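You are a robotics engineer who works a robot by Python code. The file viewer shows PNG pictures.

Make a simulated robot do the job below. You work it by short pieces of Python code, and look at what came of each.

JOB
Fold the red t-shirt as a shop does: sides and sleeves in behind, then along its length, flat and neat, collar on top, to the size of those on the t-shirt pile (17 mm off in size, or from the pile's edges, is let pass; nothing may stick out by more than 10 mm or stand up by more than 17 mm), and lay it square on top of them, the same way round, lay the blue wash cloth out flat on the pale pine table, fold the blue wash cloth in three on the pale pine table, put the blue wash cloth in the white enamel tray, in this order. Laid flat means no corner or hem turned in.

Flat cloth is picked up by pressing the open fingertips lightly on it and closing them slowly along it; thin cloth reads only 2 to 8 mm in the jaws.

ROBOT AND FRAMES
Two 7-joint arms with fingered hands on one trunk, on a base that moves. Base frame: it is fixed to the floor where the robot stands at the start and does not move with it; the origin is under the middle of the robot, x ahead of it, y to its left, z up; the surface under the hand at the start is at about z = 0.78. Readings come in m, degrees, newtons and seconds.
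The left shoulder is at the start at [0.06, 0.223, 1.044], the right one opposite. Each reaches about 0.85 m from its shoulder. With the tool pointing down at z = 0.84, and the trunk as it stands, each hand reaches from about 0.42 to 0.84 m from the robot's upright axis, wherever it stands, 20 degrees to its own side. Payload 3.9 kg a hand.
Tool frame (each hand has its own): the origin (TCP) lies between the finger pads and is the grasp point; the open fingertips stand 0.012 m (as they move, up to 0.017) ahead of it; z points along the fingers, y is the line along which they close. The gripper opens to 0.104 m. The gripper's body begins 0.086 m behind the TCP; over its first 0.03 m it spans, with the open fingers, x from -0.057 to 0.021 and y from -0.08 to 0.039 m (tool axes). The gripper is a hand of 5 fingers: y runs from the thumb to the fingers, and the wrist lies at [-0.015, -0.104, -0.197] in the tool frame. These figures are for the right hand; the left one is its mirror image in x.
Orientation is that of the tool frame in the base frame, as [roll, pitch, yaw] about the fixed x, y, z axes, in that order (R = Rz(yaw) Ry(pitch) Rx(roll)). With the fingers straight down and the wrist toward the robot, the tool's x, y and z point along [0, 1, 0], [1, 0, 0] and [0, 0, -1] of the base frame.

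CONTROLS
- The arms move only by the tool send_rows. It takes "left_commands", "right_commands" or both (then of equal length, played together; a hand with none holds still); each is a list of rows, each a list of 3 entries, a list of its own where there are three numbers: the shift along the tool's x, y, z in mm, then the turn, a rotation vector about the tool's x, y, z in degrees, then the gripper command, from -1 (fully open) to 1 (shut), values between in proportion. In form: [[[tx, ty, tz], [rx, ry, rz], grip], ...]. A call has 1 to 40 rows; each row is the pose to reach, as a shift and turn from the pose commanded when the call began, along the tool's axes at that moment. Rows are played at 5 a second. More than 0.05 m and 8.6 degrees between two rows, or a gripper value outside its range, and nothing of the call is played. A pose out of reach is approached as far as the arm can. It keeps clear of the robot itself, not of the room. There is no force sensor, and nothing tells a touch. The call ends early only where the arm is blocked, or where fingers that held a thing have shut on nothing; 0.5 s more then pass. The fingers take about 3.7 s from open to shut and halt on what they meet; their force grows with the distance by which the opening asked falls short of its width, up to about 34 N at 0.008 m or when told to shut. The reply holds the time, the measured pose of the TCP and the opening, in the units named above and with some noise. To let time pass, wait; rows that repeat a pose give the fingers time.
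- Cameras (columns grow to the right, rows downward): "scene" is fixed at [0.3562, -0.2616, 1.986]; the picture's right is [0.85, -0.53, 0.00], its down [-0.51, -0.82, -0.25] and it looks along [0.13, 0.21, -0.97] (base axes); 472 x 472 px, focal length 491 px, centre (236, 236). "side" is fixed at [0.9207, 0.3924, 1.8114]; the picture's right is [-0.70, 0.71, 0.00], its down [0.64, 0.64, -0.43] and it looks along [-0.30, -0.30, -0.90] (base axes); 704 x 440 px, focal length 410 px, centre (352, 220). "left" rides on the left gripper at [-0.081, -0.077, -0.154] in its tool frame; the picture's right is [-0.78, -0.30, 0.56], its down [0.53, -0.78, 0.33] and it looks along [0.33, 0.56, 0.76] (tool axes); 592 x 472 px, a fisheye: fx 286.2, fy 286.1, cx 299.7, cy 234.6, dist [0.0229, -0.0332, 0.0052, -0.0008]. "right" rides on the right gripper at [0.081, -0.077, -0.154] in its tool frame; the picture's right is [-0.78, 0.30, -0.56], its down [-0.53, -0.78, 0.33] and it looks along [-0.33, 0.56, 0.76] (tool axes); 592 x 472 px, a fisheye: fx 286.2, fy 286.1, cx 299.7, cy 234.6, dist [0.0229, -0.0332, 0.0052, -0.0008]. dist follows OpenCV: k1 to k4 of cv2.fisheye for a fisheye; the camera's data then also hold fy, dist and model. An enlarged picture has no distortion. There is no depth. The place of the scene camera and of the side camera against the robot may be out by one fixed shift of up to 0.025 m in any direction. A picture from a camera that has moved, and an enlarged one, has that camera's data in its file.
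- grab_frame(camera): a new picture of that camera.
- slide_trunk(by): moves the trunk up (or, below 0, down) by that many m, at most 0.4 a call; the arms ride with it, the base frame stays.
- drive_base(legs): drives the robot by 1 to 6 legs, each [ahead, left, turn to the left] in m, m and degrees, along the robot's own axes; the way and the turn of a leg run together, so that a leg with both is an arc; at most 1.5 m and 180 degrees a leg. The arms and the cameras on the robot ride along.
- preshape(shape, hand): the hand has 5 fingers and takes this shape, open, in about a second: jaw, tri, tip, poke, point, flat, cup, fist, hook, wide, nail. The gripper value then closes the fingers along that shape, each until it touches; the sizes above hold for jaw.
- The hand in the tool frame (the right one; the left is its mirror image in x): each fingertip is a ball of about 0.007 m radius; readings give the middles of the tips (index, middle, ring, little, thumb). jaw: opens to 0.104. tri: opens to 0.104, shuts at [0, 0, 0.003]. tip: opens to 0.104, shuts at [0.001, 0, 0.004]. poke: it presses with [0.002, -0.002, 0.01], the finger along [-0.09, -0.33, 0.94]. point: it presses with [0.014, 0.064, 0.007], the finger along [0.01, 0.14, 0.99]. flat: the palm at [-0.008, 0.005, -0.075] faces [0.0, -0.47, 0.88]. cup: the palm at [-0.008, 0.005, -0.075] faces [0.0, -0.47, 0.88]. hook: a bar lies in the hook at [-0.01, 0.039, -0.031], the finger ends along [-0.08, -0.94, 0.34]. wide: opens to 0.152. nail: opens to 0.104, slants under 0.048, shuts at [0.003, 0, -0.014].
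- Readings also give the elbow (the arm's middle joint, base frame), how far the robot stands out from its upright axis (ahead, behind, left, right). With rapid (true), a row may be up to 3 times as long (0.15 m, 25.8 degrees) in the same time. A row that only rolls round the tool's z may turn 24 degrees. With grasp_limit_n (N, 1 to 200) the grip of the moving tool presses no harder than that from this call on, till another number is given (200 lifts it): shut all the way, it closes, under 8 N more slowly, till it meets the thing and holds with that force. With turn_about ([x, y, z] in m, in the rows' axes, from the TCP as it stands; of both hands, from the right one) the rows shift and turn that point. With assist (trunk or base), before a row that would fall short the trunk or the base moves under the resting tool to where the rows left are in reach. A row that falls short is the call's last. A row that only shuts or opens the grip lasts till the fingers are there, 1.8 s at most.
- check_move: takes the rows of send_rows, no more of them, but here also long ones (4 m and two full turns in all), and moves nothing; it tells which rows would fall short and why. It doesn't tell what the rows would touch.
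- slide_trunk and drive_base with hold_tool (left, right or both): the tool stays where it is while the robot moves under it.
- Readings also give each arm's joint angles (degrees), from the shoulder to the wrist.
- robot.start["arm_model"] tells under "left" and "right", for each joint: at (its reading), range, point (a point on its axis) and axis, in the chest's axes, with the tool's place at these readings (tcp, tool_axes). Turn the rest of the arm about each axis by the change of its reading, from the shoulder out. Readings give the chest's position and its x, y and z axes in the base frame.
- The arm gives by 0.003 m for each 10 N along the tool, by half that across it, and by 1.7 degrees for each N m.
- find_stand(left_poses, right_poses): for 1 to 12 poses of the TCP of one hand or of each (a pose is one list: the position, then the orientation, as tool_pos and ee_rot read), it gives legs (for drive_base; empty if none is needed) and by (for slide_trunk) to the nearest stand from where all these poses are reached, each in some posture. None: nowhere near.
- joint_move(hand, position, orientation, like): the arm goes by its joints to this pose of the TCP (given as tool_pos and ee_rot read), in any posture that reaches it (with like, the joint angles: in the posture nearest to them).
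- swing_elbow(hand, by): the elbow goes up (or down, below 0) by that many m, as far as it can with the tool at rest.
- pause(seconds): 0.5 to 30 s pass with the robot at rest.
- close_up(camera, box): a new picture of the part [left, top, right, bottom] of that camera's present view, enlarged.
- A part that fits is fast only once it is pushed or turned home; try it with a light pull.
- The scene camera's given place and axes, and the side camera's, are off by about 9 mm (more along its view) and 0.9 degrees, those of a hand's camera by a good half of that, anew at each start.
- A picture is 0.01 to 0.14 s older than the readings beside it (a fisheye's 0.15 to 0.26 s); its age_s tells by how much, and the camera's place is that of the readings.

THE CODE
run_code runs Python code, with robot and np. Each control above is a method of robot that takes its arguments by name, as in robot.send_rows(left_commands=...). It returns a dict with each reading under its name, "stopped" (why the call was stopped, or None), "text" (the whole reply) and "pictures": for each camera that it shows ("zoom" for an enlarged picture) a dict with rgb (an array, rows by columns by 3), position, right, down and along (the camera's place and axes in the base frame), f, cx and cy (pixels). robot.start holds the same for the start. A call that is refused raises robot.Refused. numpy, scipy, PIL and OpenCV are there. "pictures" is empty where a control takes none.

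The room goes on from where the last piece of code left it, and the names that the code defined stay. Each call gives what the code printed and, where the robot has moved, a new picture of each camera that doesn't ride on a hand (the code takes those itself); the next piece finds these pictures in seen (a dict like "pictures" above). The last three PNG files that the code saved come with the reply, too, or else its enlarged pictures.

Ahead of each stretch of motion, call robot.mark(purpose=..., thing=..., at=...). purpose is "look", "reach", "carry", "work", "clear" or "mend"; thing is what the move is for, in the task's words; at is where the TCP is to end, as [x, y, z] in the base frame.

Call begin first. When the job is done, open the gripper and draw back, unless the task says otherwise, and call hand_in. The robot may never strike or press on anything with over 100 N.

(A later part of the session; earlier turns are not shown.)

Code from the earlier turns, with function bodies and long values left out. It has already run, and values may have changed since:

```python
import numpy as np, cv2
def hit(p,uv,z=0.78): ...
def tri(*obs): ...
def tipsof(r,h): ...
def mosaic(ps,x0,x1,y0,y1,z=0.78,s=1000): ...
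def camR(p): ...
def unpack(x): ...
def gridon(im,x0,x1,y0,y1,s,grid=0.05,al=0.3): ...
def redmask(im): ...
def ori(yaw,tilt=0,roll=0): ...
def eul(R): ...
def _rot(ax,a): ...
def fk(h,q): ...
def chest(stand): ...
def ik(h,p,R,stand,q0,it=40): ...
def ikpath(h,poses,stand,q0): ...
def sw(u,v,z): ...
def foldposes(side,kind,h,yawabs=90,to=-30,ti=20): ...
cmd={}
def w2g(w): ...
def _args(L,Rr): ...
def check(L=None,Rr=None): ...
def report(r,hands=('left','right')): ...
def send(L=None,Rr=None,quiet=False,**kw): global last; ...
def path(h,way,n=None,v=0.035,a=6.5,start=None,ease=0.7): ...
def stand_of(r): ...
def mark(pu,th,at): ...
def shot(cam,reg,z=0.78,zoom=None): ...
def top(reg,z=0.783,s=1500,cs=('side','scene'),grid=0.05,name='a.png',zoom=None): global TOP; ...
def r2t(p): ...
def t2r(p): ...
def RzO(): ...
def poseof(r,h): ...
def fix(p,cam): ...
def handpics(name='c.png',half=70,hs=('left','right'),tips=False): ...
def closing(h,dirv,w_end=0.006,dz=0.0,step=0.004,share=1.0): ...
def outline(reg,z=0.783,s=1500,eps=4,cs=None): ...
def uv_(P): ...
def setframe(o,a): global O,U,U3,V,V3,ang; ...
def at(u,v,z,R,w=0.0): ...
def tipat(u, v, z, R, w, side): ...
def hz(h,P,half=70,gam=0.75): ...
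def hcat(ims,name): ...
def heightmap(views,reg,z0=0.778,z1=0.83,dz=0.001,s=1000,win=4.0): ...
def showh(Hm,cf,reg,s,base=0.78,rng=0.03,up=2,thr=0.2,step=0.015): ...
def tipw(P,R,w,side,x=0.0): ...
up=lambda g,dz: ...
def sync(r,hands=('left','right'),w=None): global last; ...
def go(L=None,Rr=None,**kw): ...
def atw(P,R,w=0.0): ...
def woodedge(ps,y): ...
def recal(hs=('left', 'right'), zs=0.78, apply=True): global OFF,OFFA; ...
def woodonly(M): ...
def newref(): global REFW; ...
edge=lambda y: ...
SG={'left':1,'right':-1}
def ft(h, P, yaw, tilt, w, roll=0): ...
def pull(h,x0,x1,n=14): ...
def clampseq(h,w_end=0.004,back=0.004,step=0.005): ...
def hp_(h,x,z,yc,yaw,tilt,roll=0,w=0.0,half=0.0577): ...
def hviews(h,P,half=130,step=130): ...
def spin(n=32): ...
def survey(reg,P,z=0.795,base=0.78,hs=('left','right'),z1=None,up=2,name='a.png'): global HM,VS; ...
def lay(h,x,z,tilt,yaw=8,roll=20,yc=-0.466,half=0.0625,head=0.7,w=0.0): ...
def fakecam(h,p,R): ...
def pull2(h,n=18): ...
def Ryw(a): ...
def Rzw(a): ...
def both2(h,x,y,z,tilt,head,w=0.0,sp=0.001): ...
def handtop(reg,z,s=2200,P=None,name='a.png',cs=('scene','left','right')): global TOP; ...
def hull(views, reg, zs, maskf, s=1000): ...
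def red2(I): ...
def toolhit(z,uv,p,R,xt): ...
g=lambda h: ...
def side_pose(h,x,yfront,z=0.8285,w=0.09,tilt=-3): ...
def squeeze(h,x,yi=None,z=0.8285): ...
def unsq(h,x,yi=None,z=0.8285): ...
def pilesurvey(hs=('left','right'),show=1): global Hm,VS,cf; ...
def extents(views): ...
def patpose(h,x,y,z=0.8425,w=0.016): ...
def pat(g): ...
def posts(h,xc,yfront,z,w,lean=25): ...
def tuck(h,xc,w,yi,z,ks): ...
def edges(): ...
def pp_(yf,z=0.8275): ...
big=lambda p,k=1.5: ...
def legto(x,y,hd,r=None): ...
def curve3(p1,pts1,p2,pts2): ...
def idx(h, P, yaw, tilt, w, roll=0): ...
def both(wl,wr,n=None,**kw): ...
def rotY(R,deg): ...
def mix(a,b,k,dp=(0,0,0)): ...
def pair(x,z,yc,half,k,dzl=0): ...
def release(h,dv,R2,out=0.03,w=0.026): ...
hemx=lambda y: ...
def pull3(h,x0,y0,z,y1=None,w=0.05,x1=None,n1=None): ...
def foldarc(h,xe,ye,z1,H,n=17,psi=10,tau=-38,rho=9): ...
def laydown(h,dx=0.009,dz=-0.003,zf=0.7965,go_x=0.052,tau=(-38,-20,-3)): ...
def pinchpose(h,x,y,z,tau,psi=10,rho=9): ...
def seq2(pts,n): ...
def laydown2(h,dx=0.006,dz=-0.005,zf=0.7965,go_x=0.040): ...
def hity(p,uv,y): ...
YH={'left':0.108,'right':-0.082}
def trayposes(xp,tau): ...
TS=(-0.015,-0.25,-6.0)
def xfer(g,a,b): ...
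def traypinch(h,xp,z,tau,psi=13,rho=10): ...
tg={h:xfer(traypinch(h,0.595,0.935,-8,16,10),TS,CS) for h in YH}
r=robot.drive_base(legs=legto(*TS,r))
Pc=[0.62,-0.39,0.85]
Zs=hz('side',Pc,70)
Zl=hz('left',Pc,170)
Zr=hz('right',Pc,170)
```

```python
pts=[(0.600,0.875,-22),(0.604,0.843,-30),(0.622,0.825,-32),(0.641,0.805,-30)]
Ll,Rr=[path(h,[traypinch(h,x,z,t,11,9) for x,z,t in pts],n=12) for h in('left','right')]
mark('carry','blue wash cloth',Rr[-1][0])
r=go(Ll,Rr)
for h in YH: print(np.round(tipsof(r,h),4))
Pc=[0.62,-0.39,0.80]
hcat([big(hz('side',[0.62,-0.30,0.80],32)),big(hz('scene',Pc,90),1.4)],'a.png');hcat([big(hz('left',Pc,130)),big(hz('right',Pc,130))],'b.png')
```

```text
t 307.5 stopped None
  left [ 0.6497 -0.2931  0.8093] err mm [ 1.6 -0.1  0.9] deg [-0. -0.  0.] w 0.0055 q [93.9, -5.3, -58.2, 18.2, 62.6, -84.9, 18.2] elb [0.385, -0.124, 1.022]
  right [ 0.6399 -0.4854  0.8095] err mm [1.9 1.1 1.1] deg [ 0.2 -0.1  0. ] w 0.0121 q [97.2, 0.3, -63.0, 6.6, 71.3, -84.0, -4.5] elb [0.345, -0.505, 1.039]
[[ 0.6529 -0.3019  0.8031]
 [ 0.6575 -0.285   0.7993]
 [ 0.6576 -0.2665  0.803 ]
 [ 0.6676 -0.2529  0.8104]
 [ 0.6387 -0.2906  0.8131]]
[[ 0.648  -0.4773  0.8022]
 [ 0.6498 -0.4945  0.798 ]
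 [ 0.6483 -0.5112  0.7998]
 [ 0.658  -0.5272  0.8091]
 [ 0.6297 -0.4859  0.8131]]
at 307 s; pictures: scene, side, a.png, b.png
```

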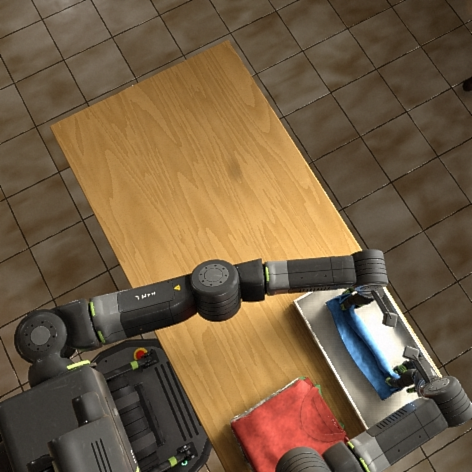

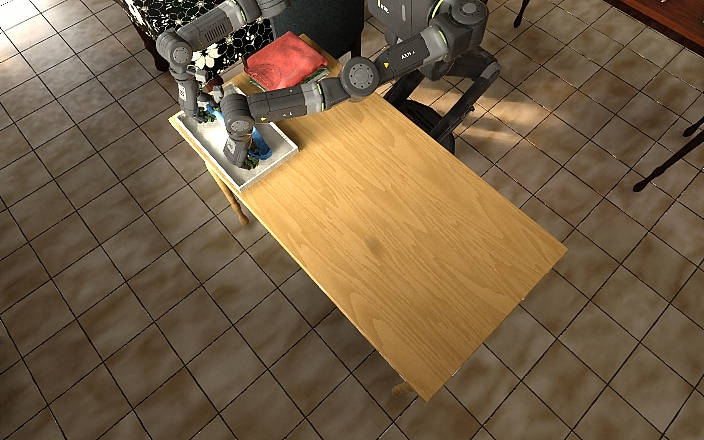

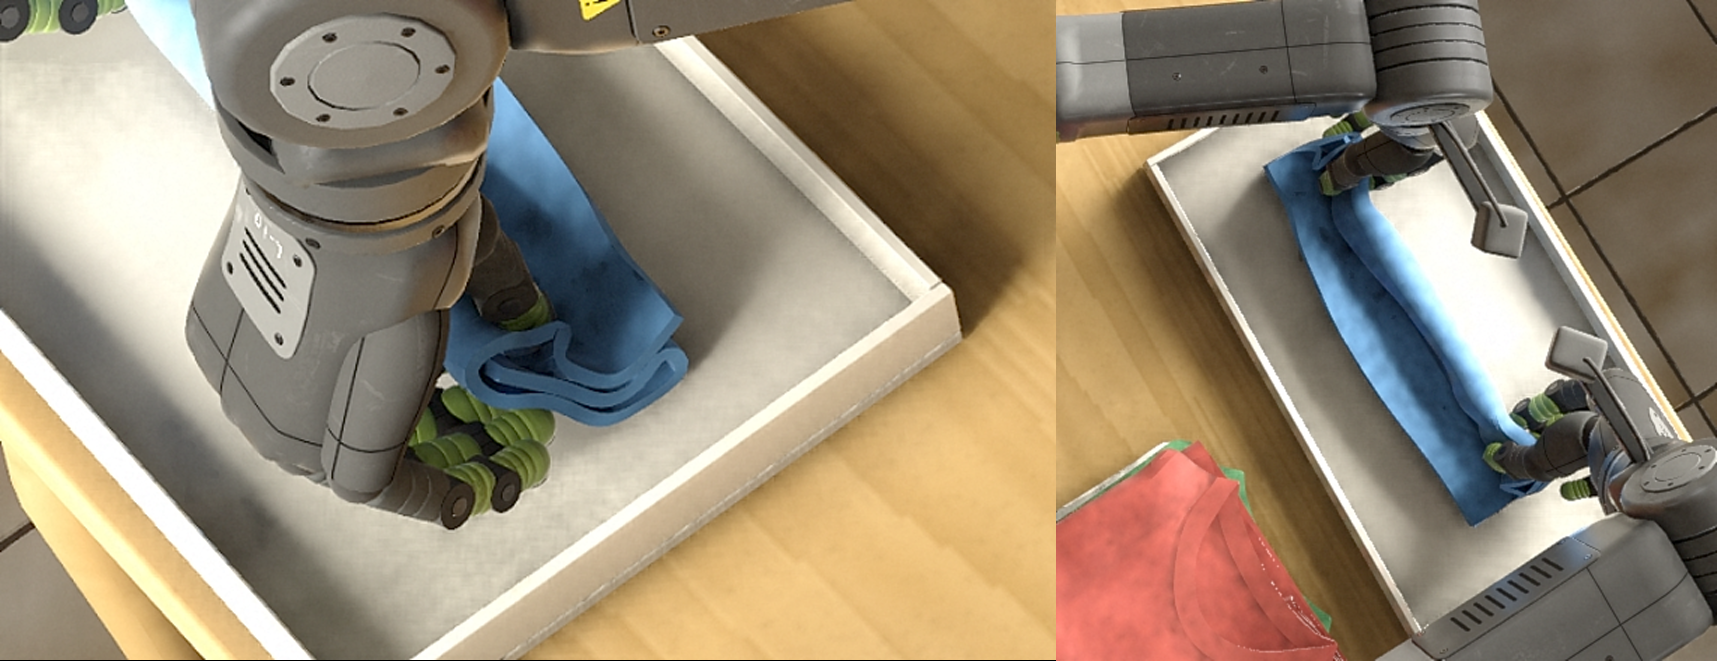

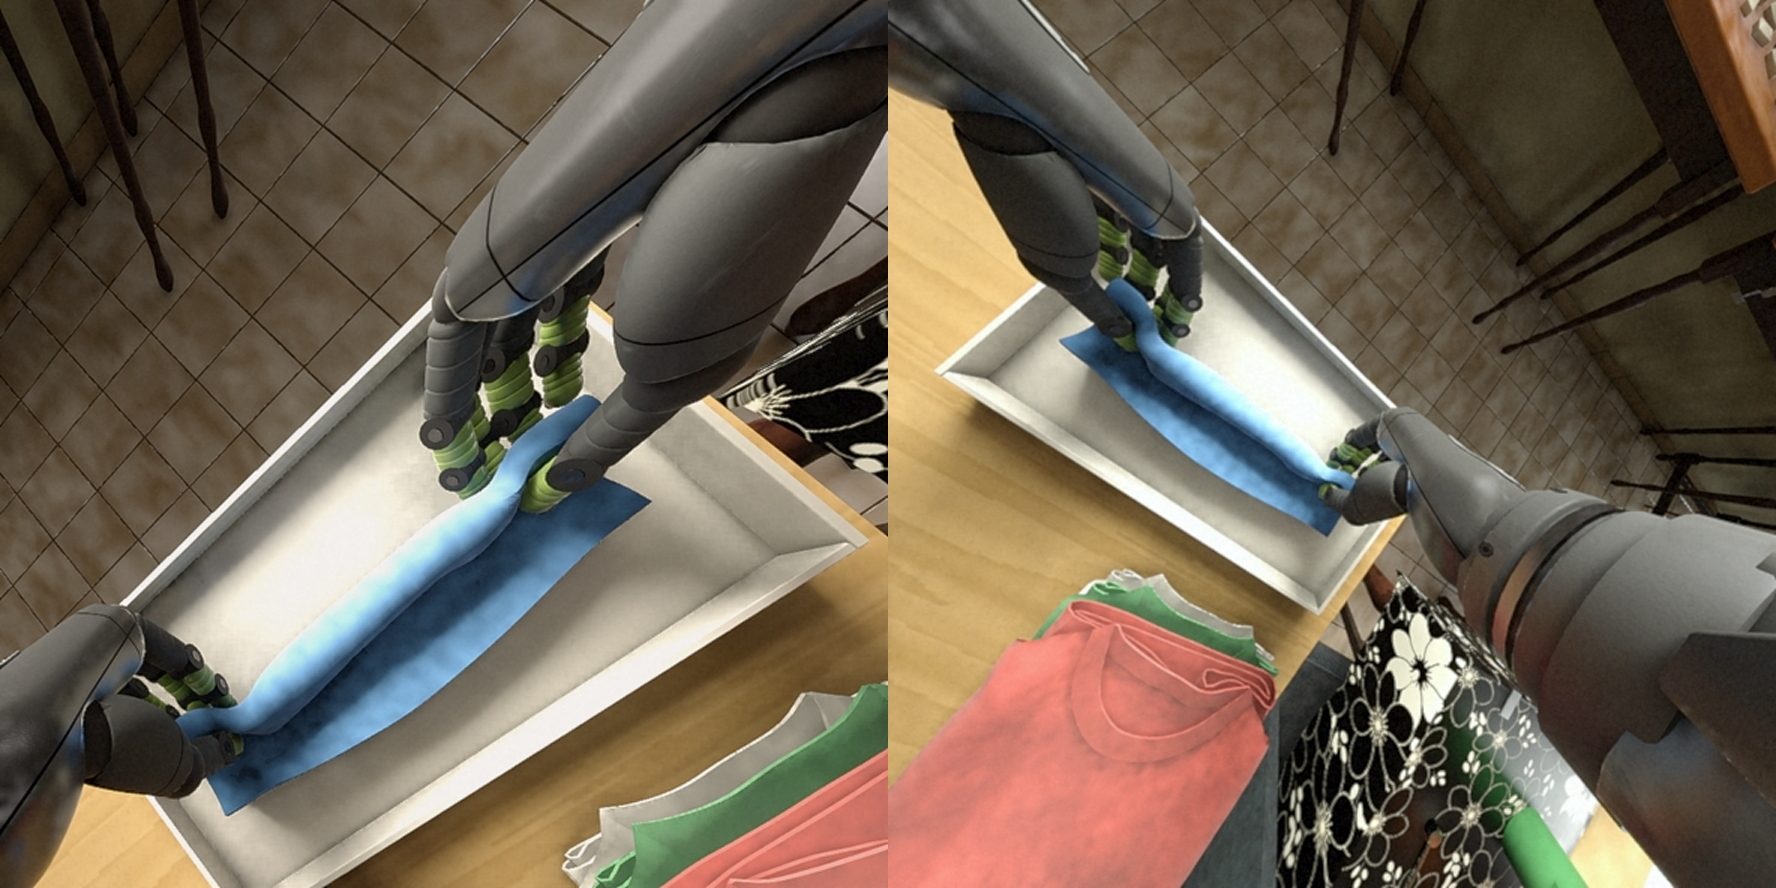

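```python
RW={}
for h in YH:
    p,R,_=cmd[h];xm=SG[h]*0.011;w0=0.009;o=[]
    for ww in (0.016,0.022): o.append((p-R[:,1]*(ww-w0)/2*0.9,R,ww))
    F=o[-1][0]+R@np.array([xm,0.018,0.0035])
    O=lambda psi,tau,rho:ori(-3-SG[h]*psi,tau,-SG[h]*rho)
    ws=[tipw([F[0]+0.019,F[1],0.7985],O(12,-23,8),0.022,1,xm),tipw([F[0]+0.038,F[1],0.801],O(14,-15,7),0.022,1,xm),
        tipw([F[0]+0.046,F[1],0.812],O(16,-11,7),0.024,1,xm),tipw([F[0]+0.04,F[1],0.862],O(20,-6,7),0.036,1,xm)]
    RW[h]=o+path(h,ws,n=10,start=o[-1])
for p,R,w in RW['left']: print((p+R@[0,-w/2-0.007,0.0035]).round(4),(p+R@[0.011,w/2+0.007,0.004]).round(4))
mark('clear','blue wash cloth',RW['right'][-1][0])
r=go(RW['left'],RW['right'])
hcat([big(hz('side',[0.62,-0.30,0.80],32)),big(hz('scene',Pc,90),1.4)],'a.png');hcat([big(hz('left',Pc,130)),big(hz('right',Pc,130))],'b.png')
```

```text
[ 0.631  -0.2893  0.8145] [ 0.6578 -0.2849  0.7976]
[ 0.6262 -0.2881  0.8174] [ 0.658  -0.2849  0.7974]
[ 0.63   -0.2879  0.8165] [ 0.6623 -0.2849  0.7974]
[ 0.6366 -0.2875  0.8151] [ 0.6698 -0.2849  0.7975]
[ 0.6444 -0.2869  0.8138] [ 0.6786 -0.2849  0.7982]
[ 0.6519 -0.2862  0.8128] [ 0.687  -0.285   0.7992]
[ 0.6587 -0.2855  0.8118] [ 0.6945 -0.285   0.8002]
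[ 0.6644 -0.2841  0.8154] [ 0.7019 -0.285   0.8055]
[ 0.6646 -0.2821  0.8259] [ 0.7051 -0.285   0.8171]
[ 0.6601 -0.2794  0.8416] [ 0.7048 -0.2851  0.8334]
[ 0.6534 -0.277   0.8582] [ 0.7015 -0.285   0.8507]
[ 0.6484 -0.2756  0.8686] [ 0.6982 -0.2849  0.8615]
t 311.0 stopped None
  left [ 0.6696 -0.2843  0.8709] err mm [-2.1  0.7  1.5] deg [-0.   0.1 -0. ] w 0.0355 q [90.9, 15.1, -64.5, 61.0, 62.8, -74.6, 27.6] elb [0.393, -0.009, 1.004]
  right [ 0.6603 -0.4907  0.8706] err mm [-0.6  1.9  1.2] deg [ 0.1 -0.  -0. ] w 0.0343 q [89.1, 23.4, -57.7, 56.3, 69.6, -75.2, 5.5] elb [0.306, -0.632, 0.998]
at 311 s; pictures: scene, side, a.png, b.png
```

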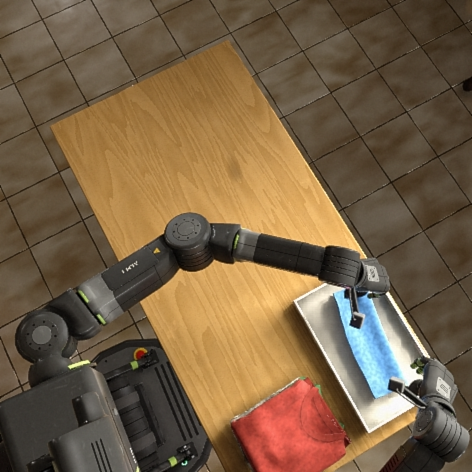

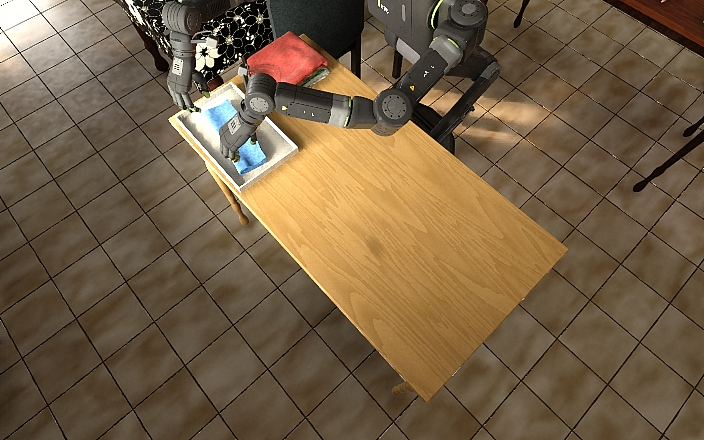

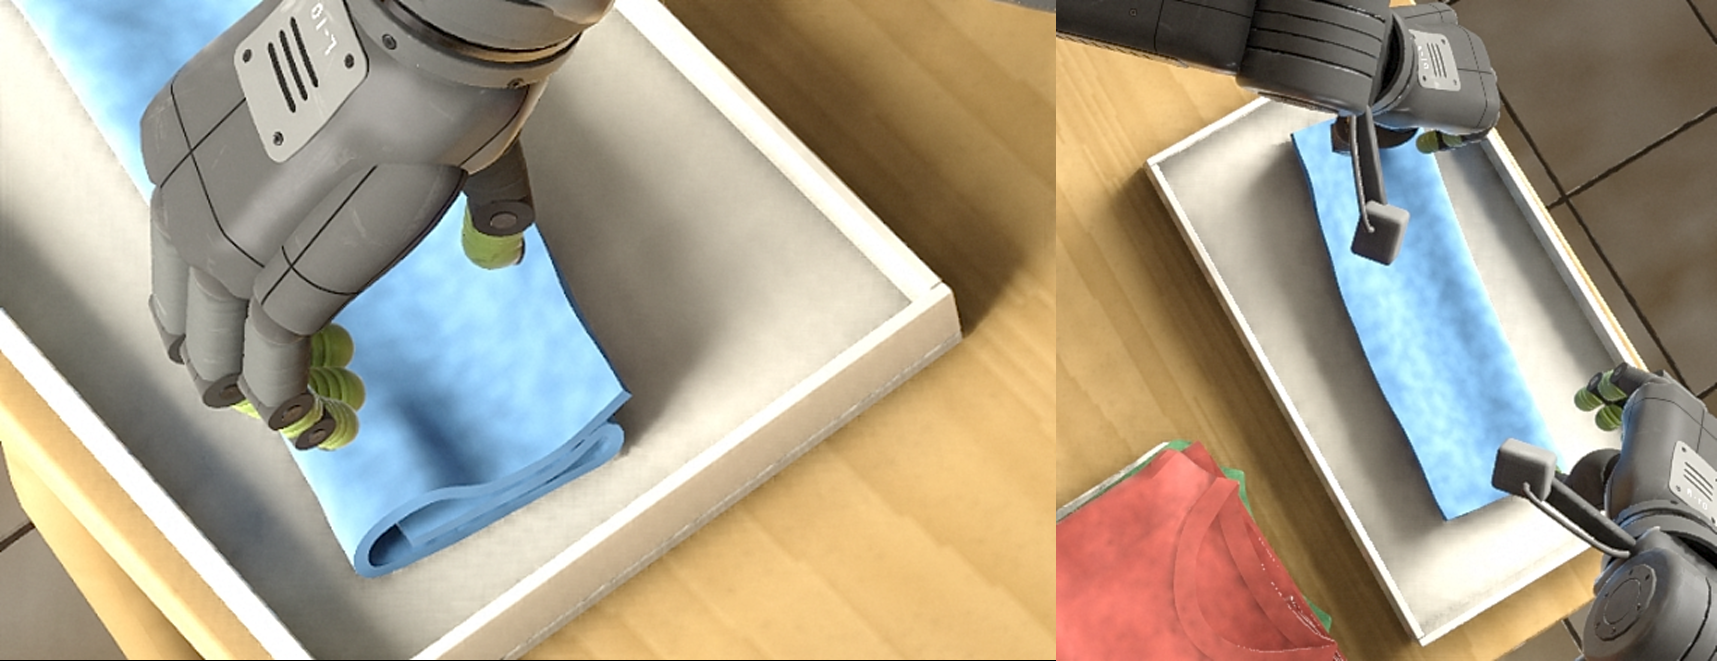

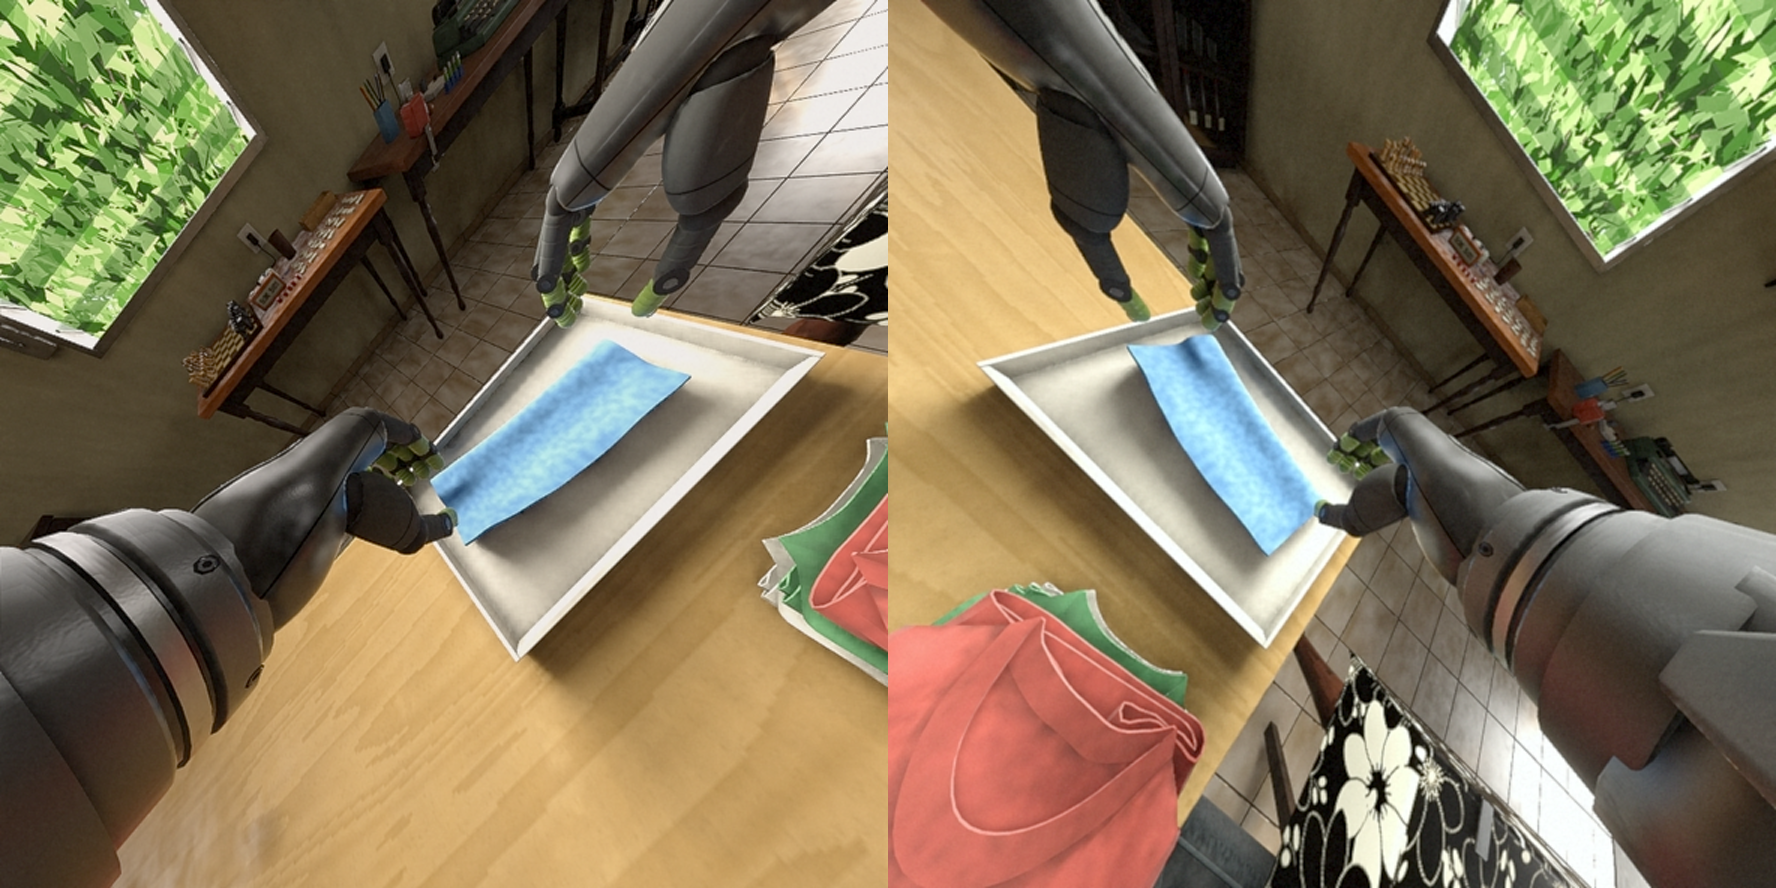

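```python
regT=(0.52,0.76,-0.555,-0.225)
survey(regT,[0.645,-0.39,0.80],z=0.803,base=0.785,z1=0.84)
regP=(0.22,0.52,-0.60,-0.32)
VP=[shot('side',regP,0.84,100),shot('scene',regP,0.84,100)]
hcat([gridon(mosaic(v,*regP,z=0.845,s=2500),*regP,2500,0.02,0.15) for v in VP],'b.png')
```

```text
at 311 s; pictures: a.png, b.png
```

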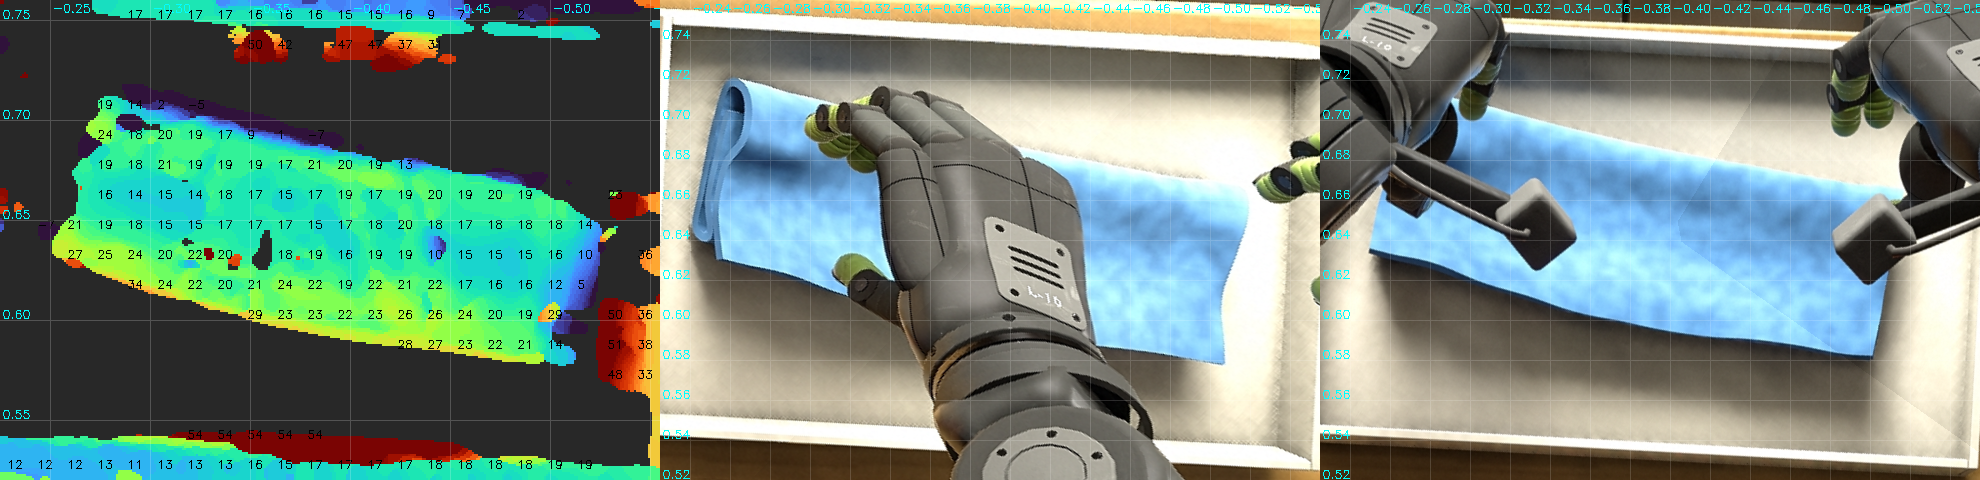

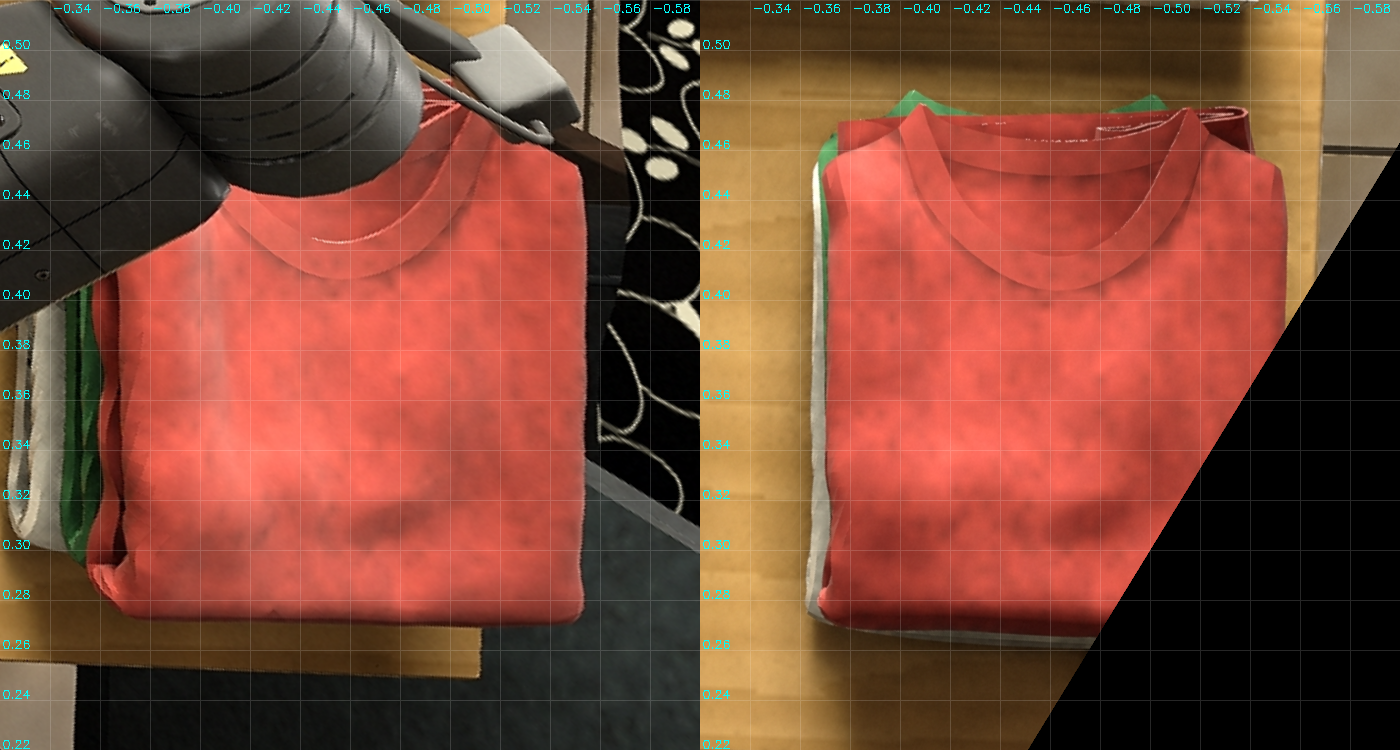

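```python
gl=(np.array([0.585,-0.225,1.0]),ori(-26,0,-6),0.104);gr=(np.array([0.575,-0.505,1.0]),ori(18,0,6),0.104)
Ll,Rr=both([mix(cmd['left'],gl,0.35,[0.015,0,0.02]),gl],[mix(cmd['right'],gr,0.35,[0.015,0,0.02]),gr],n=12)
mark('clear','blue wash cloth',gr[0])
r=go(Ll,Rr)
top((0.2,0.8,-0.62,-0.15),0.81,1400,grid=0.05,zoom=120);
```

```text
t 313.8 stopped None
  left [ 0.5834 -0.2237  1.0008] err mm [-1.6  1.3  0.8] deg [0.1 0.2 0.1] w 0.0987 q [96.6, 31.3, -56.9, 91.1, 69.1, -88.3, 36.1] elb [0.374, 0.081, 1.041]
  right [ 0.5738 -0.5035  1.0014] err mm [-1.2  1.5  1.4] deg [0.  0.2 0. ] w 0.0963 q [94.6, 37.4, -52.3, 83.8, 74.9, -86.6, 18.0] elb [0.264, -0.699, 1.034]
at 315 s; pictures: scene, side, a.png
```

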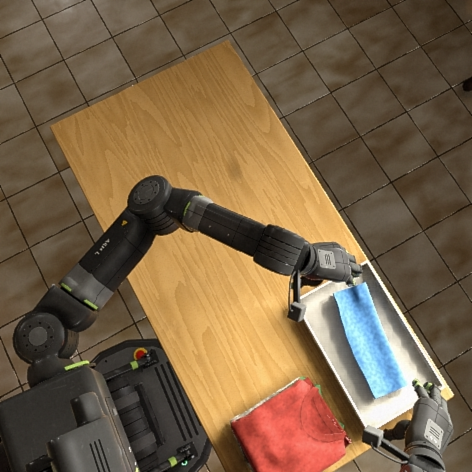

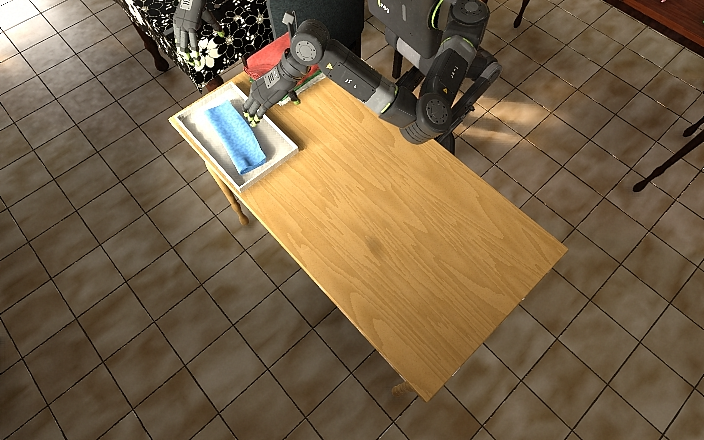

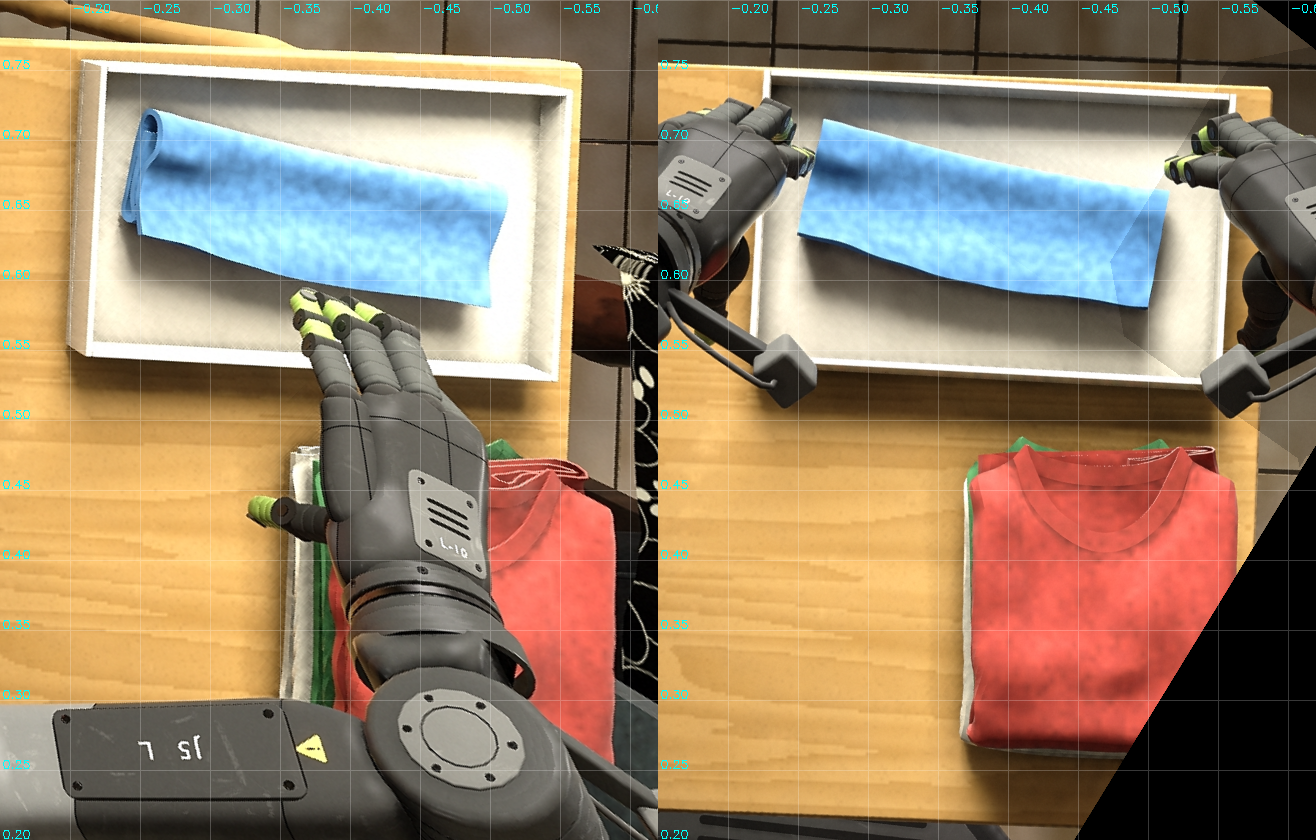

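Request:
hand_in()

```text
Handed in.
```

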